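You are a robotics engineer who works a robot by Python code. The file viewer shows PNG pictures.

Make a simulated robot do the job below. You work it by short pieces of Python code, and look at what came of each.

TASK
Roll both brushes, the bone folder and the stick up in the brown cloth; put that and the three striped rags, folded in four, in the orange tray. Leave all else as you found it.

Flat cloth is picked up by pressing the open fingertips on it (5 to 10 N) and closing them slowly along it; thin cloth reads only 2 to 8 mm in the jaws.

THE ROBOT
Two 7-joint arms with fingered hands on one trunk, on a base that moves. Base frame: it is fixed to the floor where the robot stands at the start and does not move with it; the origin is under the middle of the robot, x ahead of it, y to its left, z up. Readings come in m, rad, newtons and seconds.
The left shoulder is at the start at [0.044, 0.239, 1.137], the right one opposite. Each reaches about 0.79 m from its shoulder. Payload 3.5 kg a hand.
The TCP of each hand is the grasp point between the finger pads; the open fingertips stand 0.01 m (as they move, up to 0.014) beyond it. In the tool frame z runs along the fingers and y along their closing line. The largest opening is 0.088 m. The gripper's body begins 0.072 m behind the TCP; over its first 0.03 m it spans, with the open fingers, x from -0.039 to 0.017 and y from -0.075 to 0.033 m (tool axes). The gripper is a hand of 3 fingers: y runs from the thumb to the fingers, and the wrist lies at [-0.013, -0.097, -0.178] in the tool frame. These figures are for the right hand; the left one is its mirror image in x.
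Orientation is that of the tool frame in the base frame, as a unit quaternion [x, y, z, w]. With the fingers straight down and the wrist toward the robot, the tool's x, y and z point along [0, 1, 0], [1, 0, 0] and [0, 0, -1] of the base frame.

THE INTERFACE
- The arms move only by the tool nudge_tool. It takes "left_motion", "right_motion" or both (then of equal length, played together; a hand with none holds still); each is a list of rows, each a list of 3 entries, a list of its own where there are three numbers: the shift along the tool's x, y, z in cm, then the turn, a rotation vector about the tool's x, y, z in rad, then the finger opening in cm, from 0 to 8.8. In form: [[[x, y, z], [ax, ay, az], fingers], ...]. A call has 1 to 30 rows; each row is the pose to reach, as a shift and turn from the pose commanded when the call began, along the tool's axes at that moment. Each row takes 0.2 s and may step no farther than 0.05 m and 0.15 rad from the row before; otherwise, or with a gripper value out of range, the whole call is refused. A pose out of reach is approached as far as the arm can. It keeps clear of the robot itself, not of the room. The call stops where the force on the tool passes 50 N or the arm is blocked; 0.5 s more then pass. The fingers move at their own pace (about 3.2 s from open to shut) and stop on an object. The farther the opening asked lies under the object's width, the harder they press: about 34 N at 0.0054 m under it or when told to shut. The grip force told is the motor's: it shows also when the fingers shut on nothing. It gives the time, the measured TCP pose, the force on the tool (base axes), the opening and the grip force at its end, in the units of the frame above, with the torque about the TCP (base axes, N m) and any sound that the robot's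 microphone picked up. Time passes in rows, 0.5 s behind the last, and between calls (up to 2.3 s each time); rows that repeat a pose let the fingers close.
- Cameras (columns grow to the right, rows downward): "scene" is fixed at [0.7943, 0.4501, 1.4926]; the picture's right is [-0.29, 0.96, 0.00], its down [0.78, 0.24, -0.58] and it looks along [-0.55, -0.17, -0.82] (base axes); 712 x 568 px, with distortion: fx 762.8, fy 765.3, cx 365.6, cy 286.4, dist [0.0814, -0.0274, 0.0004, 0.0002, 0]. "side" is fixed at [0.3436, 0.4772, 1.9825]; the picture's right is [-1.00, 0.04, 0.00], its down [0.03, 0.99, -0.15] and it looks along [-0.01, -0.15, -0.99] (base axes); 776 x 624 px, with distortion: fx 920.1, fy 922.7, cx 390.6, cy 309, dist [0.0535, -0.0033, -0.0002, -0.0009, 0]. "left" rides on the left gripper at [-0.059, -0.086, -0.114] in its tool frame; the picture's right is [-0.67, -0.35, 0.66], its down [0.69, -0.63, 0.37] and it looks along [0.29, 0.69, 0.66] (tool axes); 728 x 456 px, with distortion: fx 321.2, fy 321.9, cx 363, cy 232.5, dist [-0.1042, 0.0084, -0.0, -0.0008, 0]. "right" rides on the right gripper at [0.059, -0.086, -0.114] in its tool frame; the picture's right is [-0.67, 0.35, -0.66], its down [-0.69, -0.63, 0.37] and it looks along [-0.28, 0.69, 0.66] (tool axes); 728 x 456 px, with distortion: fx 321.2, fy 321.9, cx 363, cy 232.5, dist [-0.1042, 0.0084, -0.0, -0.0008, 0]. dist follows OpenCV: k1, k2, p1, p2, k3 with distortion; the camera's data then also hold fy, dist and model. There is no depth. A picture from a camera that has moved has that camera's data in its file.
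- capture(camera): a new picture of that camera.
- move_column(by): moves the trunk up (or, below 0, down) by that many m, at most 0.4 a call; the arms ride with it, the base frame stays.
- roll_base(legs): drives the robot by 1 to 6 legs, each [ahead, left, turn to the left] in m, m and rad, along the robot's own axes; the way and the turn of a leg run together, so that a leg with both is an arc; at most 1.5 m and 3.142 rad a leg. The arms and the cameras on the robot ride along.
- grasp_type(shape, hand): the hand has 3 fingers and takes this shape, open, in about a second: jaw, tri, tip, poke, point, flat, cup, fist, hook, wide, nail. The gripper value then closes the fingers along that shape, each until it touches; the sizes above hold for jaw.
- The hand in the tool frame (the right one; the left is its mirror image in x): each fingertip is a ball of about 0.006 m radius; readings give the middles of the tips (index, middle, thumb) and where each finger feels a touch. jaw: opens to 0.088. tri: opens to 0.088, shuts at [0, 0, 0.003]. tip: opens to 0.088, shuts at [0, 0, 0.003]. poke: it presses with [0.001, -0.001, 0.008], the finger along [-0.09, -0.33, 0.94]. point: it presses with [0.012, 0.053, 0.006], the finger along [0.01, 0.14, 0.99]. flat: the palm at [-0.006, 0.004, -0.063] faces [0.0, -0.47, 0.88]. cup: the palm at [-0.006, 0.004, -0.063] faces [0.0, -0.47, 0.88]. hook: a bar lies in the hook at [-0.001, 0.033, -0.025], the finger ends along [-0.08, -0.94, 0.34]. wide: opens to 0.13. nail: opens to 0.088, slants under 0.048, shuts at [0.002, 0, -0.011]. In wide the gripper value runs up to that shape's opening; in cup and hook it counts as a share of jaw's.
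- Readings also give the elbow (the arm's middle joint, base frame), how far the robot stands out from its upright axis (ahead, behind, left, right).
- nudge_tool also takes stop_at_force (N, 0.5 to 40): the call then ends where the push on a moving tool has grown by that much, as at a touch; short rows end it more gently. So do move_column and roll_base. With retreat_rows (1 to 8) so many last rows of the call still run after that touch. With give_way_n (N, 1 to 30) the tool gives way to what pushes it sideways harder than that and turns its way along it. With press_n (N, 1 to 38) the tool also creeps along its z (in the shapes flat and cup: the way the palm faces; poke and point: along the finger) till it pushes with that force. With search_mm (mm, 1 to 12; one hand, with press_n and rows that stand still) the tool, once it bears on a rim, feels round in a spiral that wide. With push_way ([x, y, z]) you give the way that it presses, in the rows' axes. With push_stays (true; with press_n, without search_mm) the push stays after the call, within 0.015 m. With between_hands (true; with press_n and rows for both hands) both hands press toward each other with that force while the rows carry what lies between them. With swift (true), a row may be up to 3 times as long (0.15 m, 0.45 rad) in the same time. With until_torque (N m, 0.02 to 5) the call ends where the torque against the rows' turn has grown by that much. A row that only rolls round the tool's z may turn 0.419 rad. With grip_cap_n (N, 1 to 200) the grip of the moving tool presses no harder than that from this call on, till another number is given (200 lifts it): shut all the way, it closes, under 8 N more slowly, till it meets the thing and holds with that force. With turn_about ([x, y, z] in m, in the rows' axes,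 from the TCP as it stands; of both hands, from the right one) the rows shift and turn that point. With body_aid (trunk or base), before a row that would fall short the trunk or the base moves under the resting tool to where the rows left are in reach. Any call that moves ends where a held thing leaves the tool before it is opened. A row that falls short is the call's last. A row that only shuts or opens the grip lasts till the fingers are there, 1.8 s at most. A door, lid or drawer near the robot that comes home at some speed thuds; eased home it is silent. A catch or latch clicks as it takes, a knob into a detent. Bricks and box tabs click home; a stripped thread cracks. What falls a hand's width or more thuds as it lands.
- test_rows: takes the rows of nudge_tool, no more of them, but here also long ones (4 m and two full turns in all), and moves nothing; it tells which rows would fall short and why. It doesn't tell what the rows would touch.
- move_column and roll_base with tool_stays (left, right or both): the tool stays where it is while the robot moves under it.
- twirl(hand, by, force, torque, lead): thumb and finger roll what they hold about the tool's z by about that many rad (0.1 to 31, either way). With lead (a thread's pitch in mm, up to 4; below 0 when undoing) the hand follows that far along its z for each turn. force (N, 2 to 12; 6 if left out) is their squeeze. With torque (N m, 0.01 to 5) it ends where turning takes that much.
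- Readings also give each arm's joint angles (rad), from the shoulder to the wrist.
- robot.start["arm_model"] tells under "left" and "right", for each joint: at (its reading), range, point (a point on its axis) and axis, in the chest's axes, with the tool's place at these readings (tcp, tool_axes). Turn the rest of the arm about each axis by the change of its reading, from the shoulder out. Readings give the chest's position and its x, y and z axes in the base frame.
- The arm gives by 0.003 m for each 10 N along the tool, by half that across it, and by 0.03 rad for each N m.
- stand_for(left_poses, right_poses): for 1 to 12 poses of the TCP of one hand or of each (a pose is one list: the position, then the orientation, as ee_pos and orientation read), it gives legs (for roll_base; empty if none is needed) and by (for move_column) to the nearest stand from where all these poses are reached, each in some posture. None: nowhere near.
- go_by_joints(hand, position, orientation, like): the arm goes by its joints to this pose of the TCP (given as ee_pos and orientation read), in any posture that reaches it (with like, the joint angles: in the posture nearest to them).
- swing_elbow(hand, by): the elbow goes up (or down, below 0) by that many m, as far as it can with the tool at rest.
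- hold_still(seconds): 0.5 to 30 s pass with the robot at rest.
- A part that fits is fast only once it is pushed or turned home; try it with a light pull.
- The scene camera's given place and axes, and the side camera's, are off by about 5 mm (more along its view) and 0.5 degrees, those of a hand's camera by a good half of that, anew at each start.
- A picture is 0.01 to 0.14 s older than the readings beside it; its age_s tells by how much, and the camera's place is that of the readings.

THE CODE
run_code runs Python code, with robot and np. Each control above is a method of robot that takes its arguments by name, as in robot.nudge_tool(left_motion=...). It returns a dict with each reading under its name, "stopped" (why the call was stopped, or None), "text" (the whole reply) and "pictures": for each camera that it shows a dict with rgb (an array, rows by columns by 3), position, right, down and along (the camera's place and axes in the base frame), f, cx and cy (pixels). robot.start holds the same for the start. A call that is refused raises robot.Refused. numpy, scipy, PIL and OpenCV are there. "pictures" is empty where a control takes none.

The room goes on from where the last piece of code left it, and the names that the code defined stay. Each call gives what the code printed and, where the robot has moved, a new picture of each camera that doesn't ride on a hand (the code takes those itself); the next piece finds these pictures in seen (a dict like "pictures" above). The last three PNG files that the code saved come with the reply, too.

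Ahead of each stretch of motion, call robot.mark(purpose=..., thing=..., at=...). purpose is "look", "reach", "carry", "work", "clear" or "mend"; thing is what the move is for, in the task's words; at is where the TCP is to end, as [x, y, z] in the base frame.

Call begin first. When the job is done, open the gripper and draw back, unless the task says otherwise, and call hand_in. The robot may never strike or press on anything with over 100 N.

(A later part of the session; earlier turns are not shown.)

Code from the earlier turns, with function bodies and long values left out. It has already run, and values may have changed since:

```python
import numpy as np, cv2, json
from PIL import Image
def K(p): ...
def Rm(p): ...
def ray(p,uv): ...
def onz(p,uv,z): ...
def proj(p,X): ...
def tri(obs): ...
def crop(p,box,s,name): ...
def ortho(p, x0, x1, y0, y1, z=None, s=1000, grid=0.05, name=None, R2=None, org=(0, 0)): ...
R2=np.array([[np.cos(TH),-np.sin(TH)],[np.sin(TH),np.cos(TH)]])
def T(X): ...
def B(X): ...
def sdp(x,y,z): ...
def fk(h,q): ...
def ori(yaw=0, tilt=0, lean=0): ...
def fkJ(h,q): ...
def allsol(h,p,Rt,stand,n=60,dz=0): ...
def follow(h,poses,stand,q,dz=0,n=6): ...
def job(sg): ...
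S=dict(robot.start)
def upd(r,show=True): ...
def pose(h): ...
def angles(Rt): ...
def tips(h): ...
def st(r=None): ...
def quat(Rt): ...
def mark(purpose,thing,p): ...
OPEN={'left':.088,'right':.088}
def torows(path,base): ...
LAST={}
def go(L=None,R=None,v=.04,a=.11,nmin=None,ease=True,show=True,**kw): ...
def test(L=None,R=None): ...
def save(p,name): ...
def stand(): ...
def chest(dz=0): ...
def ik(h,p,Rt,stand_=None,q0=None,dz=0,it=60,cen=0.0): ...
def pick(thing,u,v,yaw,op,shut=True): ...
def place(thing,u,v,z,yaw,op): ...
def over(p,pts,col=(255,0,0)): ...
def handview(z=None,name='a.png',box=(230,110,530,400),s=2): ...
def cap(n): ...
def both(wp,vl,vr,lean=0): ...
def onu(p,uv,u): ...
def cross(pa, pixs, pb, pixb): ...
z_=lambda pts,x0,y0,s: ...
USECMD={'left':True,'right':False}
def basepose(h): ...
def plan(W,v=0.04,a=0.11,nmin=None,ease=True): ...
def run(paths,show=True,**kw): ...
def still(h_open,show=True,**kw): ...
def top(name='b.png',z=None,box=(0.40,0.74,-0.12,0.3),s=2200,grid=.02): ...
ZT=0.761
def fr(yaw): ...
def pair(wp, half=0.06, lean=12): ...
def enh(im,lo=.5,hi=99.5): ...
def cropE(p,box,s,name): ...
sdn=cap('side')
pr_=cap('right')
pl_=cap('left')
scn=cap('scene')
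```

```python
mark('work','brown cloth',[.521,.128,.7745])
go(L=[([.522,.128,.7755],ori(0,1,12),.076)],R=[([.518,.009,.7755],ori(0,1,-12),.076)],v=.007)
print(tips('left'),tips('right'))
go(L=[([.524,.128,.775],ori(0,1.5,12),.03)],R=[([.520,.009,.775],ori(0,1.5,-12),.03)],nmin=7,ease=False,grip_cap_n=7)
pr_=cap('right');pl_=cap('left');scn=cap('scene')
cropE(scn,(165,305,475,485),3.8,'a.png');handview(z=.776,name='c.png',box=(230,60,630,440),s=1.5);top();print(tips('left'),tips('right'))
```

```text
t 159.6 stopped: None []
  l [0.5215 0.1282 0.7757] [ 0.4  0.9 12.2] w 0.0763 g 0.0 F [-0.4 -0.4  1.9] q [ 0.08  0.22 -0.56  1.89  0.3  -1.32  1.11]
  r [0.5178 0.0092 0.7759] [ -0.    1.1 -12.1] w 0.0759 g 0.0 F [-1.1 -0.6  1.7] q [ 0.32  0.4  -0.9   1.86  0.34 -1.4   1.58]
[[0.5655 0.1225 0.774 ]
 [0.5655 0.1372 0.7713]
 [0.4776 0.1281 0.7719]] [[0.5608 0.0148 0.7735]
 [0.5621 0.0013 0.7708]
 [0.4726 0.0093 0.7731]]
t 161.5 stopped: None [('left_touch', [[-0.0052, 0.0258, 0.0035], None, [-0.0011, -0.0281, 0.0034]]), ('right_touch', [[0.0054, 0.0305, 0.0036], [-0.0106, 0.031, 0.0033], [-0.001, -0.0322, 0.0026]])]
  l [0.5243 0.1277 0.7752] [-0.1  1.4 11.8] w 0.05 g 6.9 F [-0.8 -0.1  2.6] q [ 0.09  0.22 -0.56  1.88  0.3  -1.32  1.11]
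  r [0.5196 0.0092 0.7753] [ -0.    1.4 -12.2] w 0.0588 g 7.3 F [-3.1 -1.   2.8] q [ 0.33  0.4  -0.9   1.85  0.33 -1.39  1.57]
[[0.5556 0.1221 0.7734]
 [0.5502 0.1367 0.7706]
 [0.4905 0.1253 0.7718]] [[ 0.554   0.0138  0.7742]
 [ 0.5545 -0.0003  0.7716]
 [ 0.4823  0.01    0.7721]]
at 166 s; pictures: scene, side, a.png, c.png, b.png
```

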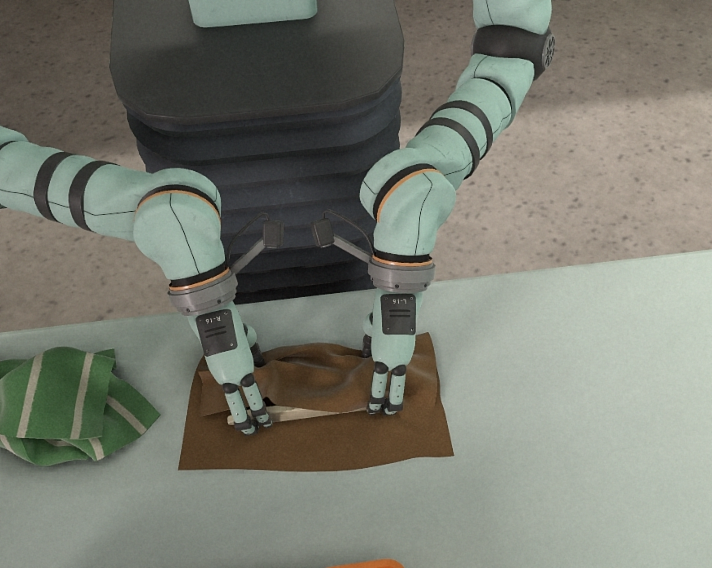

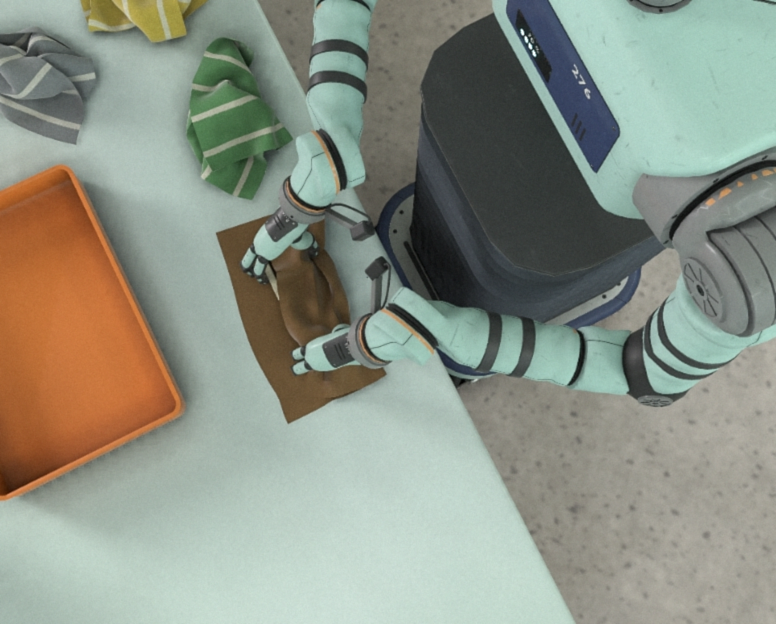

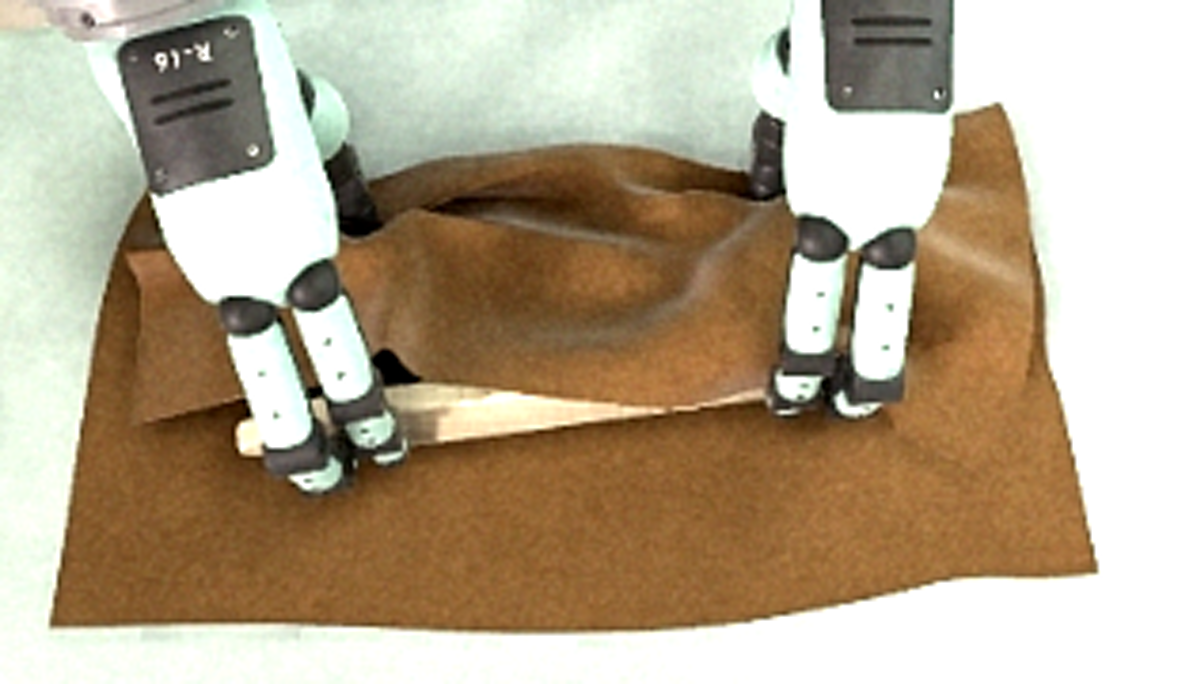

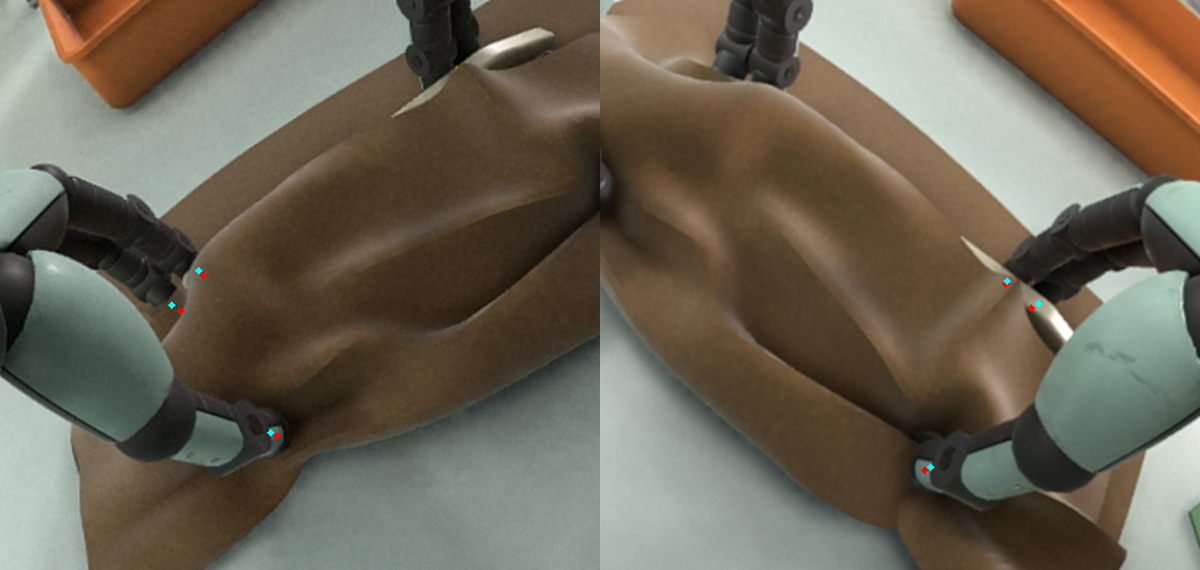

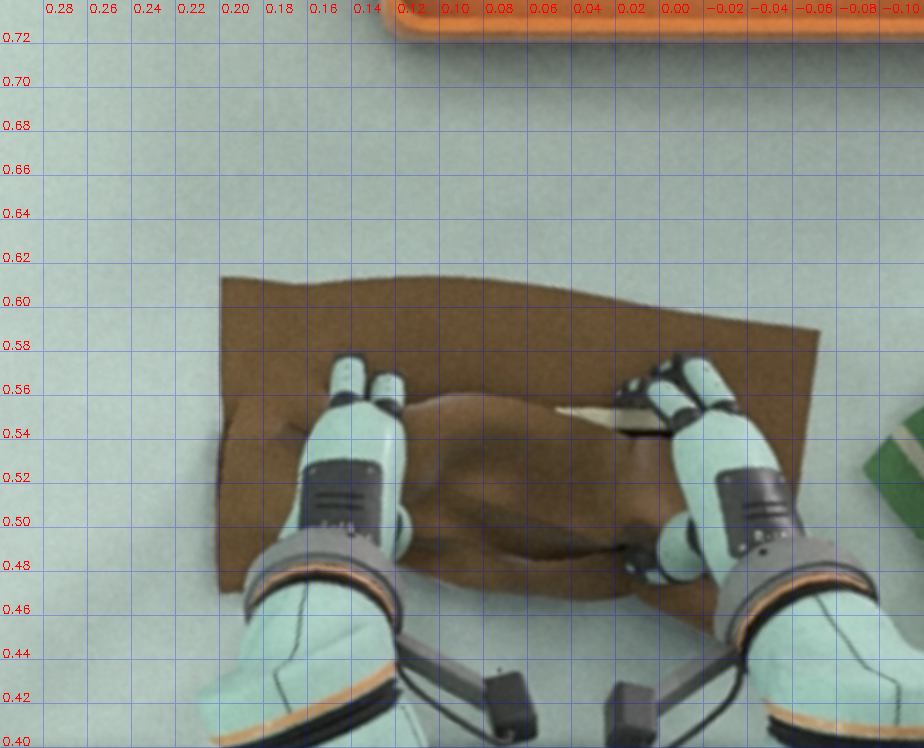

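```python
def rock(wp):
    L=[([u+.002,.128,z],ori(0,t,12),.03) for u,z,t in wp];R=[([u-.002,.009,z],ori(0,t,-12),.03) for u,z,t in wp];return dict(L=L,R=R)
mark('work','brown cloth',[.483,.128,.776])
go(**rock([(.526,.787,-18),(.525,.800,-45)]),a=.08)
pr_=cap('right');pl_=cap('left');scn=cap('scene')
cropE(scn,(165,305,475,485),3.8,'a.png');handview(z=.776,name='c.png',box=(230,60,630,440),s=1.5);top();print(tips('left'),tips('right'))
```

```text
t 169.8 stopped: None []
  l [0.5272 0.1282 0.7999] [ -0.  -44.9  11.8] w 0.0262 g 1.5 F [-0.8  0.6  0.4] q [ 0.56  0.23 -0.47  1.44  1.41 -2.2   1.54]
  r [0.5232 0.0097 0.7997] [ -0.2 -45.1 -11.8] w 0.0318 g 0.1 F [ 0.4 -1.4  0.2] q [ 0.65  0.26 -0.65  1.4   1.45 -2.05  1.61]
[[0.5384 0.1224 0.7867]
 [0.5347 0.1363 0.7859]
 [0.512  0.128  0.8119]] [[0.5368 0.015  0.7839]
 [0.536  0.0013 0.7803]
 [0.5086 0.0101 0.8116]]
at 174 s; pictures: scene, side, a.png, c.png, b.png
```

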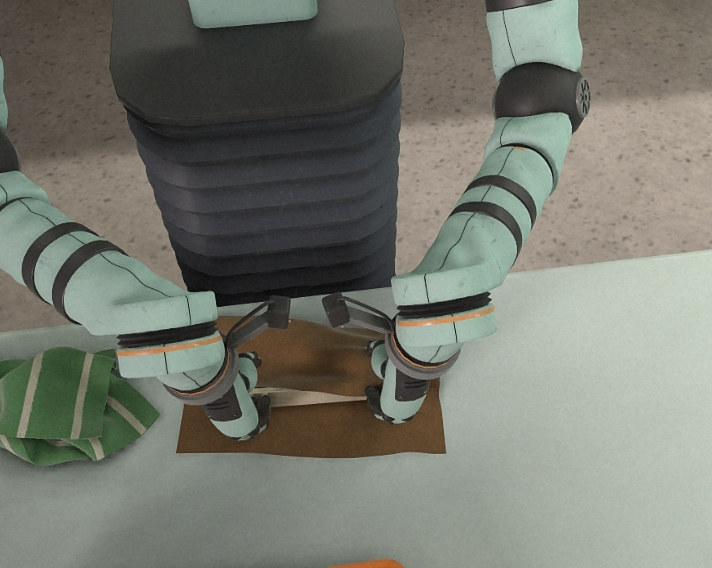

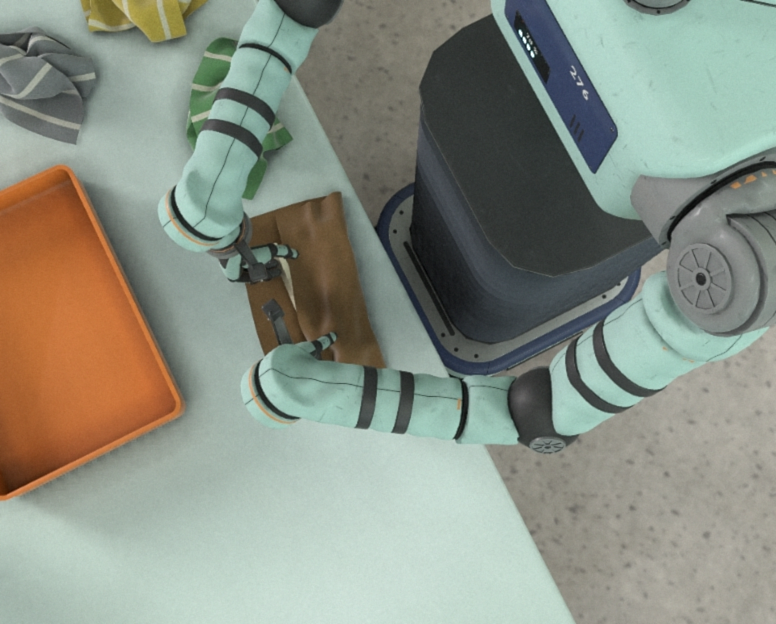

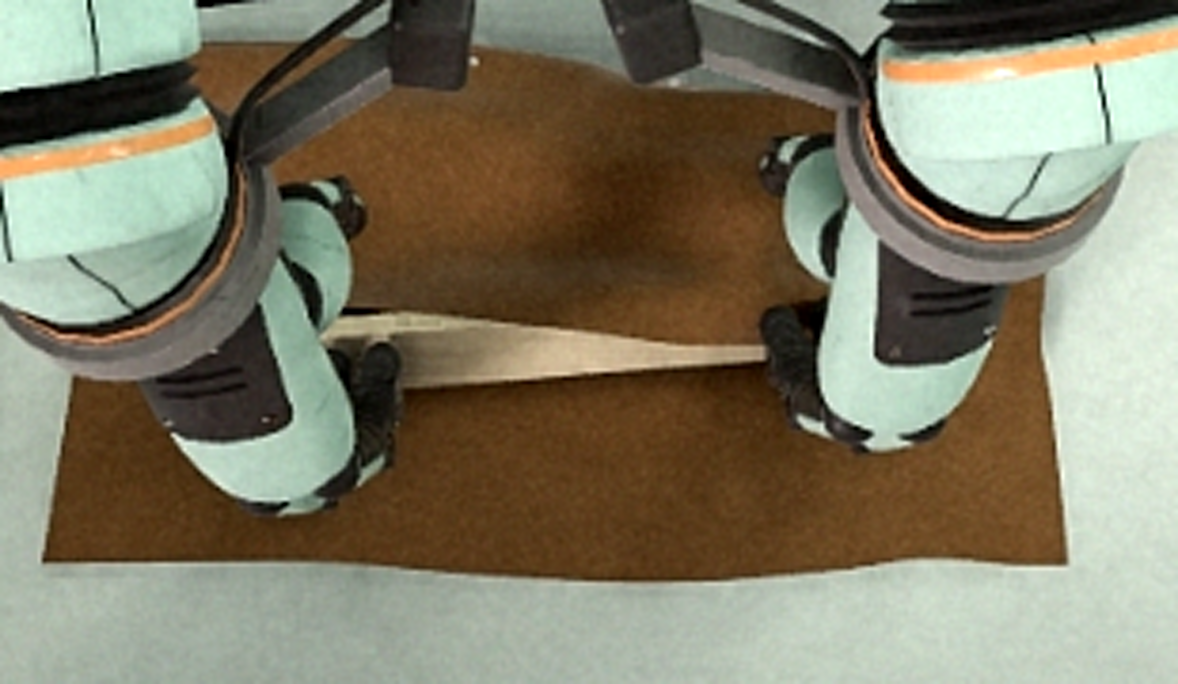

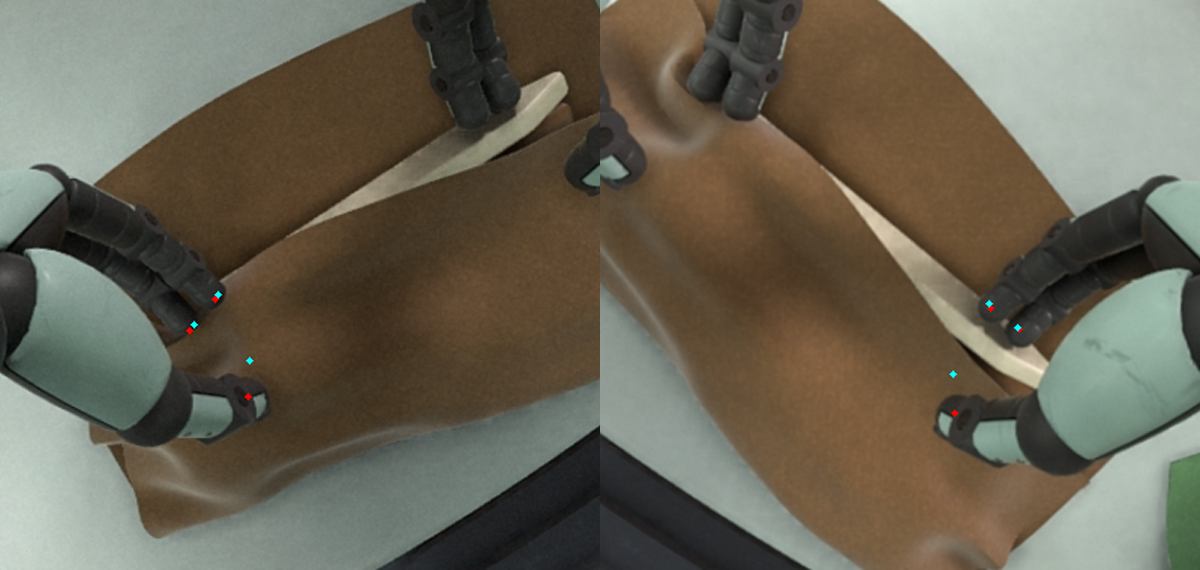

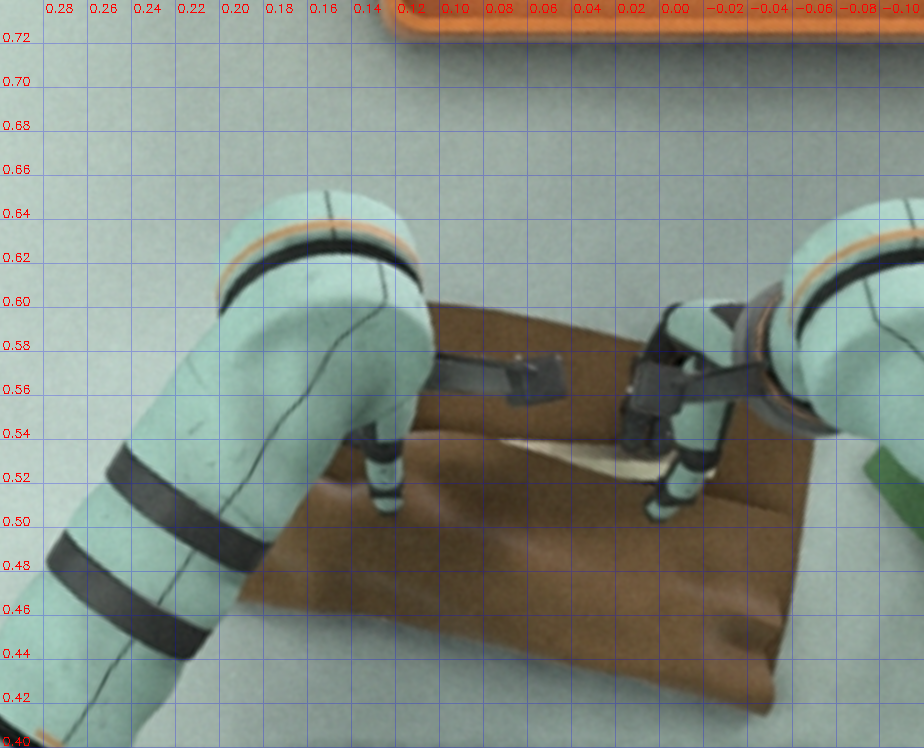

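```python
scn=cap('scene')
print([T(onz(scn,q,.7625)) for q in [(177,452.5),(445.5,453.5)]])
for yl,yr in((-98,82),(-80,65)):
    test(L=[([.55,.14,.83],ori(-20,-25,8),.03),([.598,.175,.80],ori(yl),.03),([.598,.175,.772],ori(yl),.03),([.53,.18,.85],ori(yl),.0),([.47,.18,.79],ori(yl),.0)],
         R=[([.55,0,.83],ori(20,-25,-8),.03),([.562,-.05,.80],ori(yr),.03),([.562,-.05,.772],ori(yr),.03),([.53,-.04,.85],ori(yr),.0),([.47,-.04,.79],ori(yr),.0)])
    for h,ps,y in(('left',[[.598,.175,.772],[.53,.18,.85],[.47,.18,.79]],yl),('right',[[.562,-.05,.772],[.53,-.04,.85],[.47,-.04,.79]],yr)):
        q=None
        for p in ps:
            q,e_,el=ik(h,p,ori(y),None,q,cen=.1,it=100);print(h,q.round(2),round(e_,4),el.round(2))
```

```text
[array([ 0.5744, -0.0702,  0.7625]), array([0.6131, 0.1982, 0.7625])]
every row is in reach
left fingertips at the last pose, as now bent (base frame): [[0.352, 0.338, 0.786], [0.366, 0.342, 0.787], [0.345, 0.381, 0.786]]
right fingertips at the last pose, as now bent (base frame): [[0.433, 0.178, 0.785], [0.446, 0.183, 0.786], [0.45, 0.139, 0.788]]
left [ 0.62  0.33 -0.38  1.13  1.66 -1.7  -0.9 ] 0.0 [0.35 0.35 0.99]
left [ 0.48  0.53 -0.43  1.7   1.81 -1.82 -0.5 ] 0.0 [0.31 0.42 0.98]
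left [ 0.26  0.51 -0.46  1.78  1.64 -1.7  -0.62] 0.0 [0.25 0.42 0.96]
right [ 0.5   0.47 -0.6   1.46  1.51 -1.35 -0.55] 0.0 [ 0.32 -0.3   0.97]
right [ 0.51  0.59 -0.62  1.8   1.55 -1.48 -0.22] 0.0 [ 0.32 -0.33  0.99]
right [ 0.31  0.57 -0.66  1.87  1.37 -1.35 -0.31] 0.0 [ 0.26 -0.33  0.96]
every row is in reach
left fingertips at the last pose, as now bent (base frame): [[0.359, 0.34, 0.786], [0.37, 0.348, 0.787], [0.338, 0.378, 0.786]]
right fingertips at the last pose, as now bent (base frame): [[0.439, 0.18, 0.786], [0.453, 0.181, 0.786], [0.444, 0.138, 0.788]]
left [ 0.53  0.39 -0.42  1.3   1.51 -1.46 -0.66] 0.0 [0.33 0.37 0.97]
left [ 0.4   0.57 -0.44  1.82  1.59 -1.6  -0.28] 0.0 [0.29 0.43 0.98]
left [ 0.18  0.55 -0.47  1.89  1.43 -1.47 -0.4 ] 0.0 [0.22 0.43 0.96]
right [ 0.46  0.52 -0.66  1.58  1.27 -1.16 -0.21] 0.0 [ 0.3  -0.31  0.97]
right [ 0.47  0.63 -0.66  1.91  1.3  -1.35  0.11] 0.0 [ 0.31 -0.34  0.99]
right [ 0.27  0.61 -0.71  1.96  1.1  -1.22  0.04] 0.0 [ 0.25 -0.34  0.97]
at 176 s; pictures: scene, side
```

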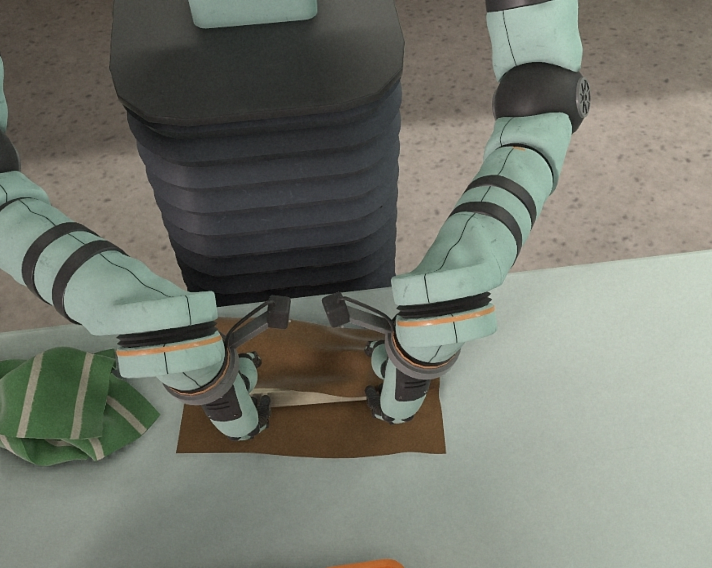

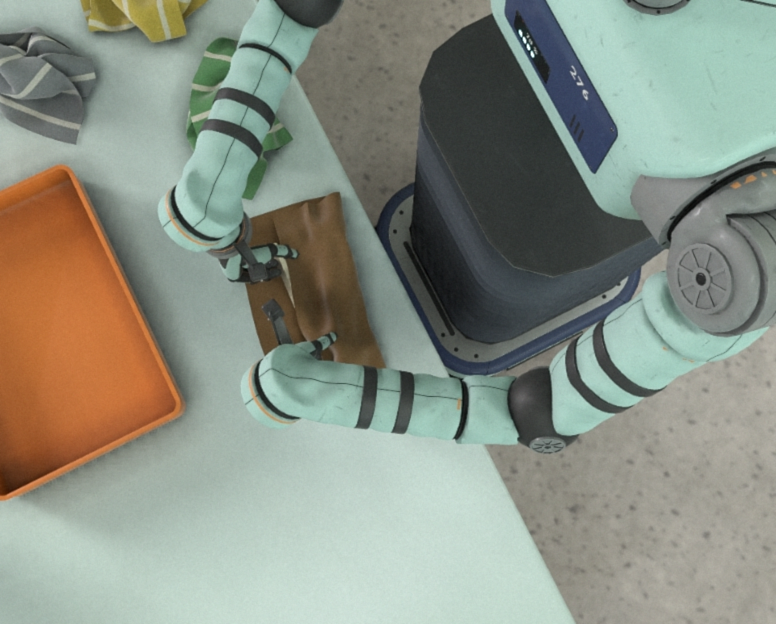

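```python
mark('reach','brown cloth',[.596,.165,.772])
go(L=[([.545,.135,.82],ori(-8,-38,10),.032),([.58,.16,.825],ori(-55,-12,3),.032),([.596,.165,.787],ori(-97),.032)],
   R=[([.541,.002,.82],ori(8,-38,-10),.032),([.56,-.035,.825],ori(48,-12,-3),.032),([.563,-.045,.787],ori(83),.032)],a=.13)
pr_=cap('right');pl_=cap('left');scn=cap('scene')
cropE(scn,(165,305,475,485),3.8,'a.png');handview(name='c.png',box=(230,60,630,440),s=1.5);top();print(tips('left'),tips('right'))
```

```text
t 179.6 stopped: None []
  l [0.5963 0.1645 0.7866] [-96.8   0.1  -0.2] w 0.0297 g 0.0 F [-0.2 -0.1  1. ] q [ 0.62  0.37 -0.45  1.22  1.69 -1.66 -0.82]
  r [ 0.5633 -0.0456  0.787 ] [82.8 -0.1  0.2] w 0.0315 g 0.1 F [-0.5 -0.2  2.8] q [ 0.53  0.51 -0.64  1.51  1.54 -1.35 -0.5 ]
[[0.5887 0.1442 0.7826]
 [0.6028 0.1414 0.7834]
 [0.5993 0.1878 0.7826]] [[ 0.5612 -0.0235  0.7822]
 [ 0.5761 -0.0249  0.7833]
 [ 0.5604 -0.0672  0.7851]]
at 180 s; pictures: scene, side, a.png, c.png, b.png
```

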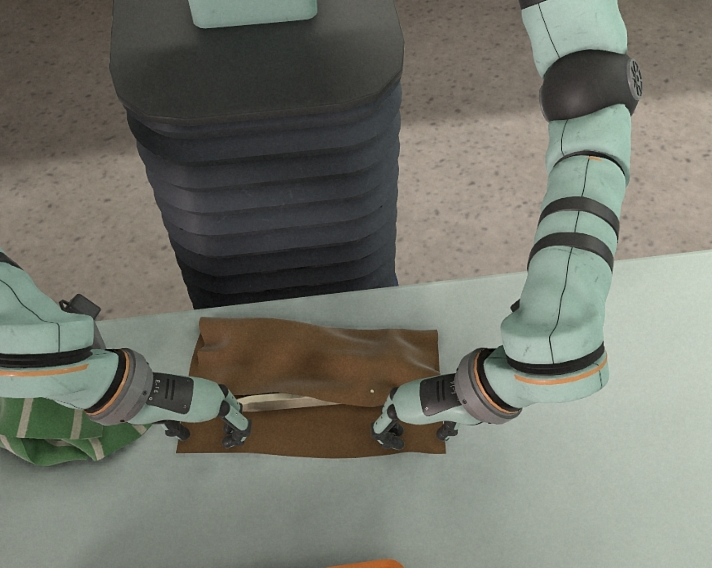

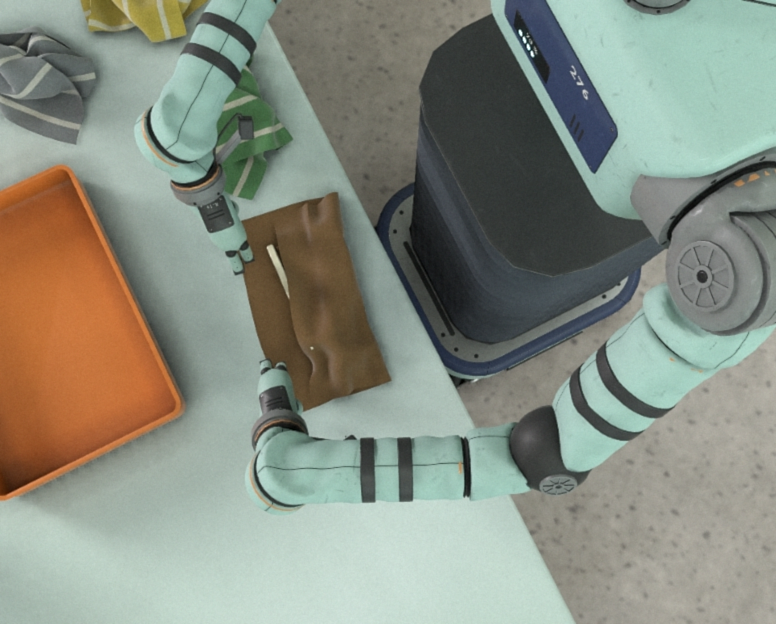

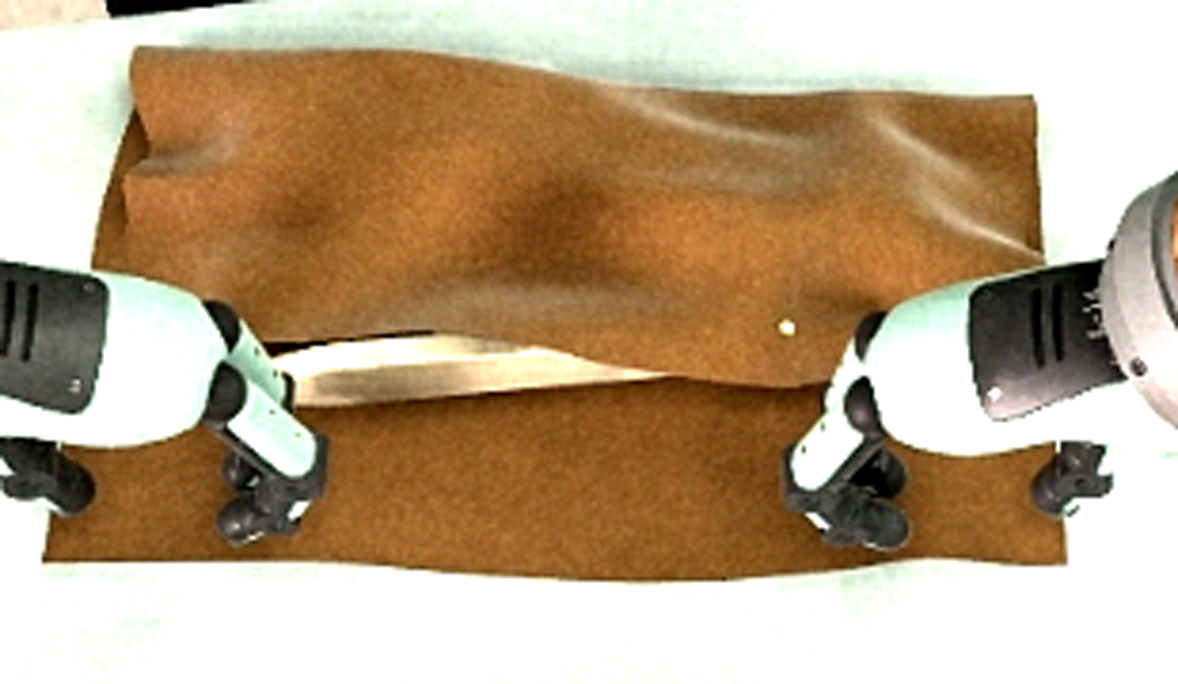

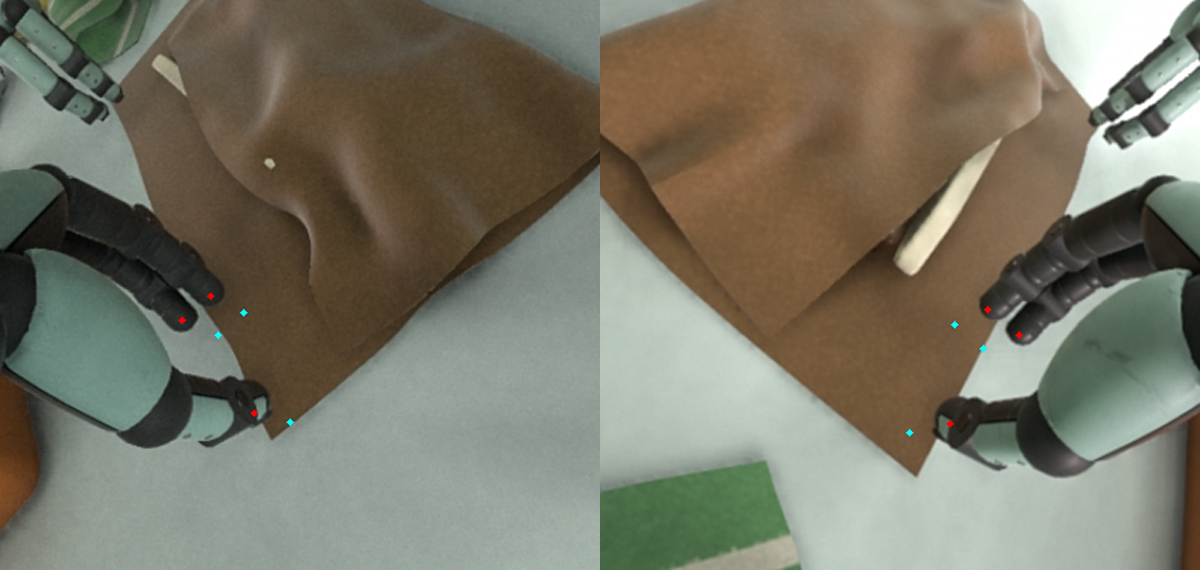

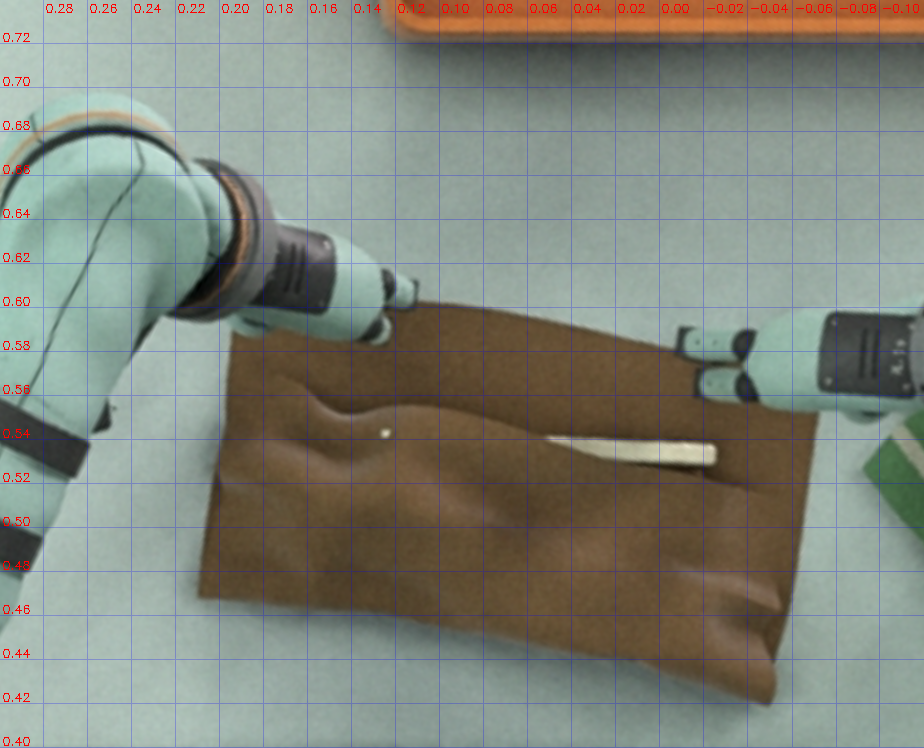

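```python
def pinch(T_,op,press=7,cap_=25,shift=1.0,n=8,z0=.7735,pre=3,show=True):
    # T_: hand -> (pos2, R). shift=+1: fingers stay, thumb sweeps; 0: both move; -1: thumb stays
    W={('L' if h=='left' else 'R'):[([p[0],p[1],z0 if len(p)<3 else p[2]],Rt,op)] for h,(p,Rt) in T_.items()}
    go(**W,nmin=2,v=.012,show=False)
    os_=[op]*pre+list(np.linspace(op,0,n+1)[1:])+[0]
    rows={h+'_motion':[[[0,round(100*shift*(op-o)/2,3),0],[0,0,0],round(o*100,3)] for o in os_] for h in T_}
    r=upd(robot.nudge_tool(**rows,press_n=press,grip_cap_n=cap_),False);LAST['r']=r
    for h in T_:OPEN[h]=0;USECMD[h]=False
    if r['stopped']:
        print('first call:',r['stopped'])
        w={h:S[h+'_gripper_width'] for h in T_}
        rows={h+'_motion':[[[0,round(100*shift*max(0,w[h]-.004)*s/2,3),0],[0,0,0],round(max(0,w[h]-.004)*(1-s)*100,3)] for s in (.25,.5,.75,1,1)] for h in T_}
        r=upd(robot.nudge_tool(**rows,press_n=press,grip_cap_n=cap_),False);LAST['r']=r
    if show:st(r)
mark('work','brown cloth',[.59,.146,.771])
pinch({'left':([.5905,.161],ori(-97)),'right':([.558,-.0435],ori(83))},.032)
pr_=cap('right');pl_=cap('left');scn=cap('scene')
cropE(scn,(165,305,475,485),3.8,'a.png');handview(name='c.png',box=(230,60,630,440),s=1.5);top();print(tips('left'),tips('right'))
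```

```text
t 183.8 stopped: None []
  l [0.5873 0.1451 0.77  ] [-96.8   0.2   0.4] w 0.0053 g 24.7 F [-0.3  1.2  8.1] q [ 0.62  0.32 -0.47  1.18  1.64 -1.61 -0.84]
  r [ 0.56   -0.0264  0.77  ] [83.2  0.1  0.2] w 0.0 g 0.0 F [-0.9  0.6  9.7] q [ 0.54  0.45 -0.66  1.44  1.49 -1.3  -0.54]
[[0.5813 0.1385 0.7665]
 [0.5967 0.1382 0.769 ]
 [0.5872 0.1466 0.7711]] [[ 0.5556 -0.0212  0.7655]
 [ 0.5688 -0.0242  0.7664]
 [ 0.5591 -0.0293  0.7677]]
at 188 s; pictures: scene, side, a.png, c.png, b.png
```

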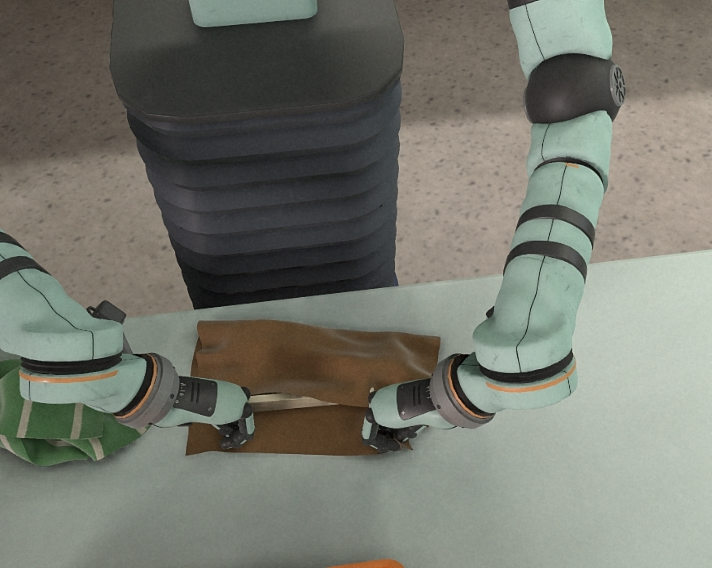

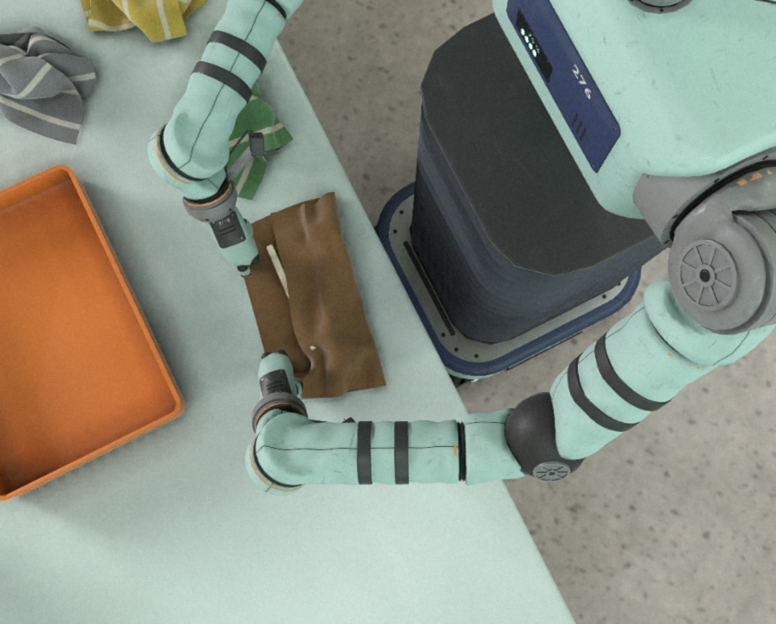

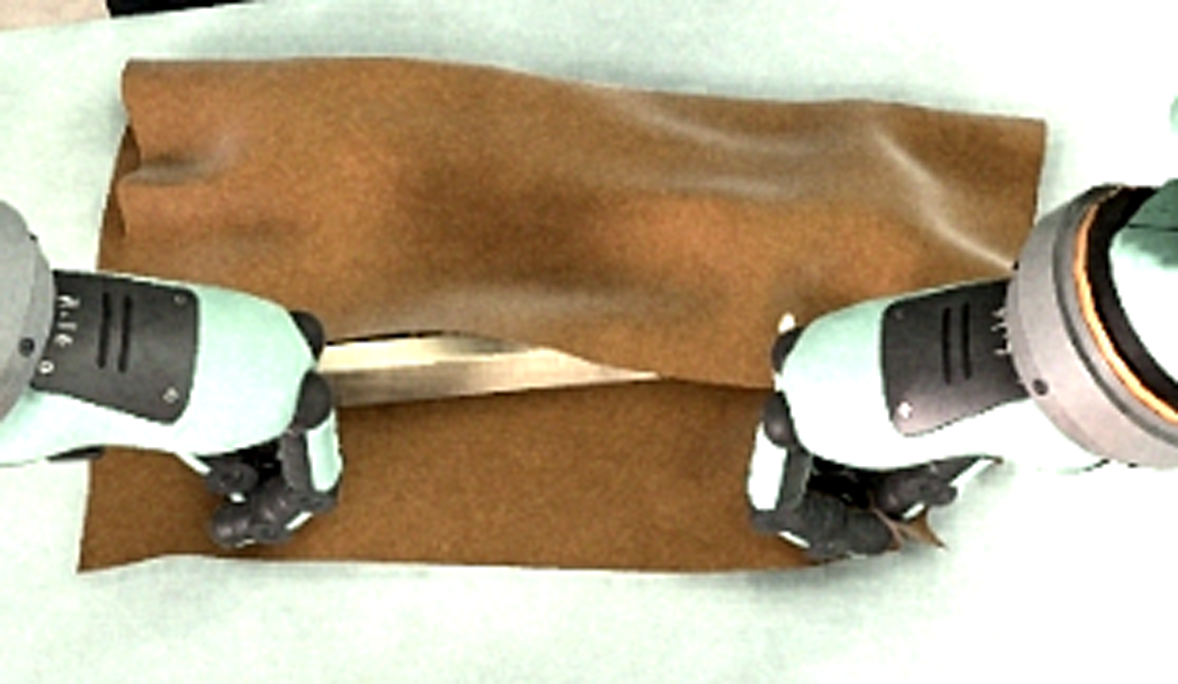

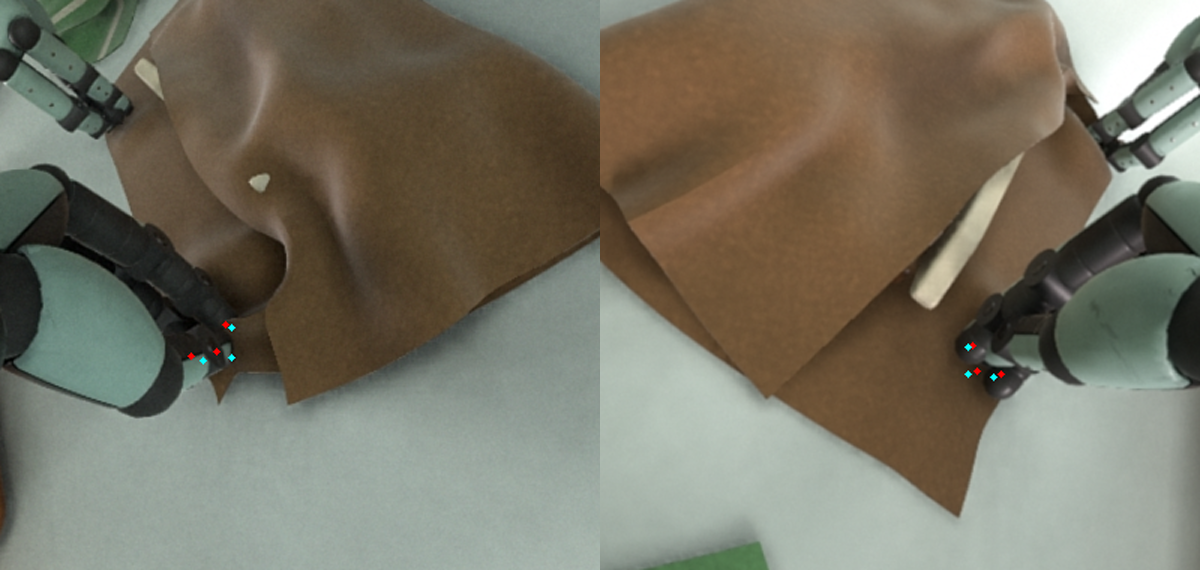

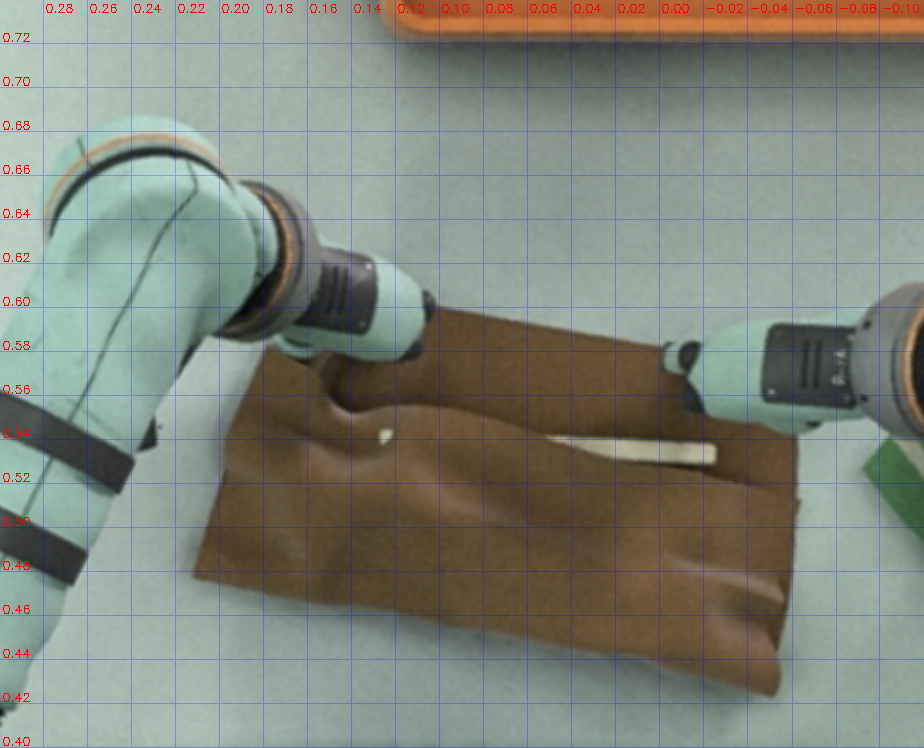

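```python
mark('mend','brown cloth',[.558,-.0425,.772])
go(R=[([.56,-.028,.781],ori(83,2),.02),([.559,-.039,.781],ori(83,4),.034)],nmin=[3,4])
print(tips('right'))
a=ortho(cap('right'),0.50,0.62,-0.10,0.02,z=ZT+.0015,s=4000,R2=R2,grid=0.02);Image.fromarray(a).save('b.png');handview(name='c.png',box=(230,60,630,440),s=1.5)
```

```text
t 191.3 stopped: None []
  l [0.5878 0.1447 0.7701] [-96.9   0.2   0.4] w 0.0042 g 25.4 F [-0.1  1.2  8.4] q [ 0.62  0.32 -0.47  1.18  1.64 -1.61 -0.83]
  r [ 0.5583 -0.0408  0.777 ] [82.8  3.7 -0.4] w 0.0333 g 0.1 F [-0.6  0.2  1. ] q [ 0.5   0.49 -0.62  1.48  1.57 -1.29 -0.6 ]
[[ 0.557  -0.0175  0.7743]
 [ 0.5702 -0.0191  0.7752]
 [ 0.5559 -0.0653  0.7726]]
at 194 s; pictures: scene, side, b.png, c.png
```

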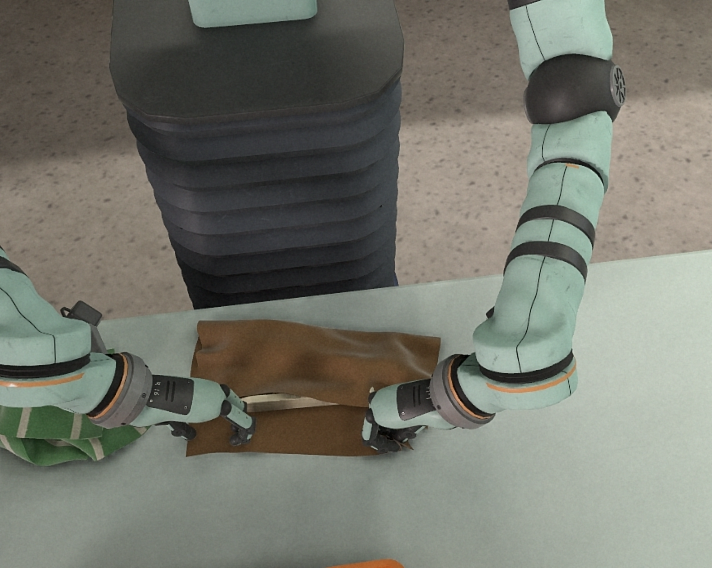

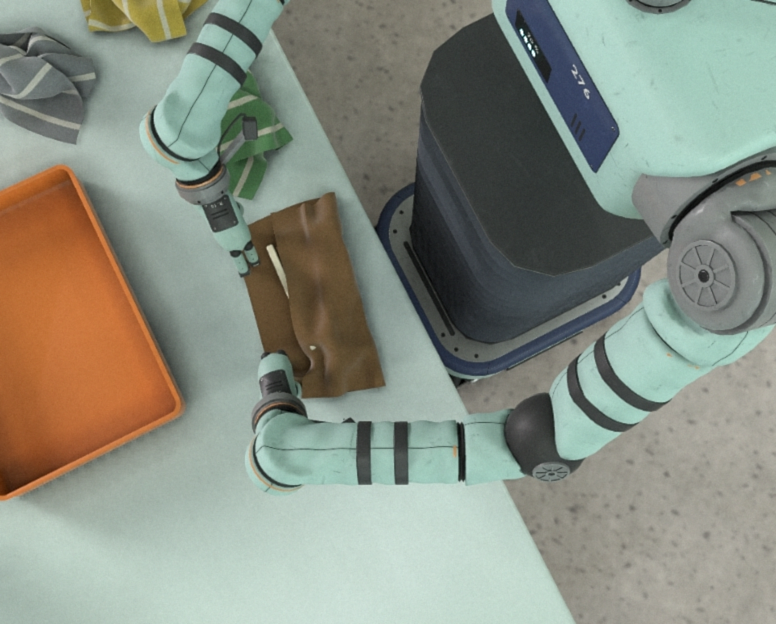

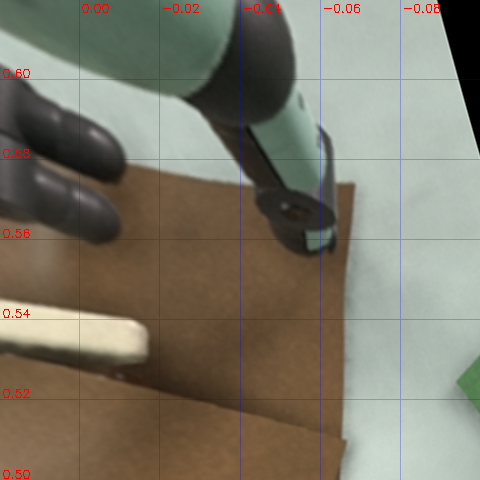

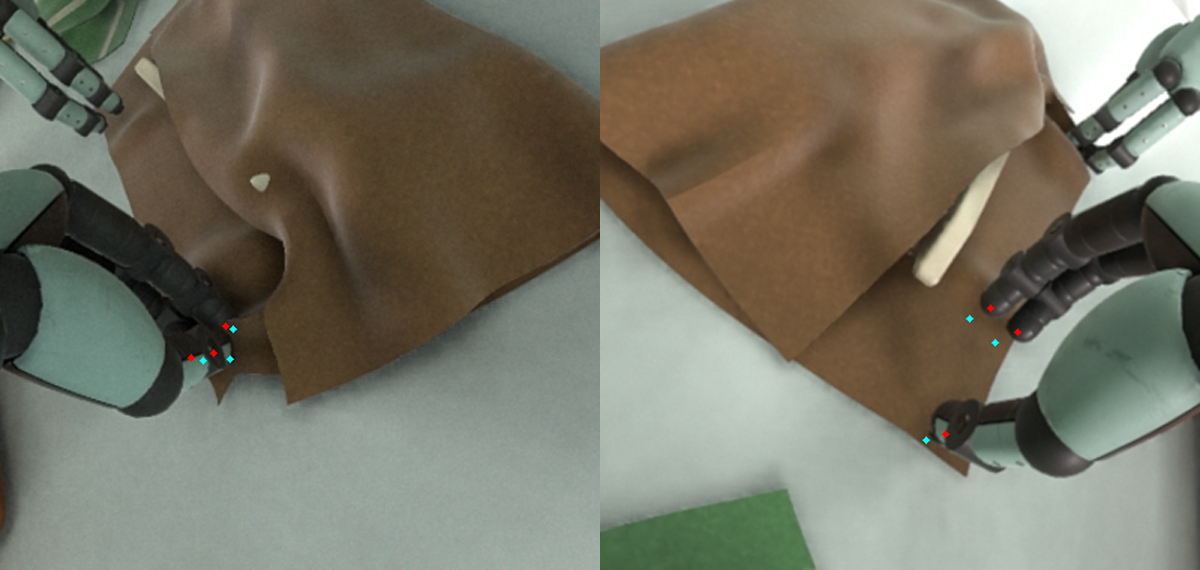

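```python
pinch({'right':([.560,-.0385],ori(83,3.5))},.034,press=8,shift=.6)
pr_=cap('right');pl_=cap('left');scn=cap('scene')
cropE(scn,(165,305,475,485),3.8,'a.png');handview(name='c.png',box=(230,60,630,440),s=1.5);print(tips('left'),tips('right'))
```

```text
t 197.9 stopped: None []
  l [0.5876 0.145  0.7703] [-96.8   0.2   0.4] w 0.0032 g 25.0 F [1.4 0.8 8.8] q [ 0.62  0.32 -0.47  1.18  1.64 -1.61 -0.84]
  r [ 0.5613 -0.0276  0.7703] [82.8  3.7  0.2] w 0.0 g 23.8 F [-2.2 -3.2 10.2] q [ 0.52  0.45 -0.63  1.43  1.54 -1.27 -0.62]
[[0.5821 0.1392 0.7677]
 [0.5968 0.1385 0.7683]
 [0.5884 0.1463 0.7699]] [[ 0.5565 -0.0235  0.7667]
 [ 0.5696 -0.0286  0.7659]
 [ 0.5605 -0.0302  0.7672]]
at 201 s; pictures: scene, side, a.png, c.png
```

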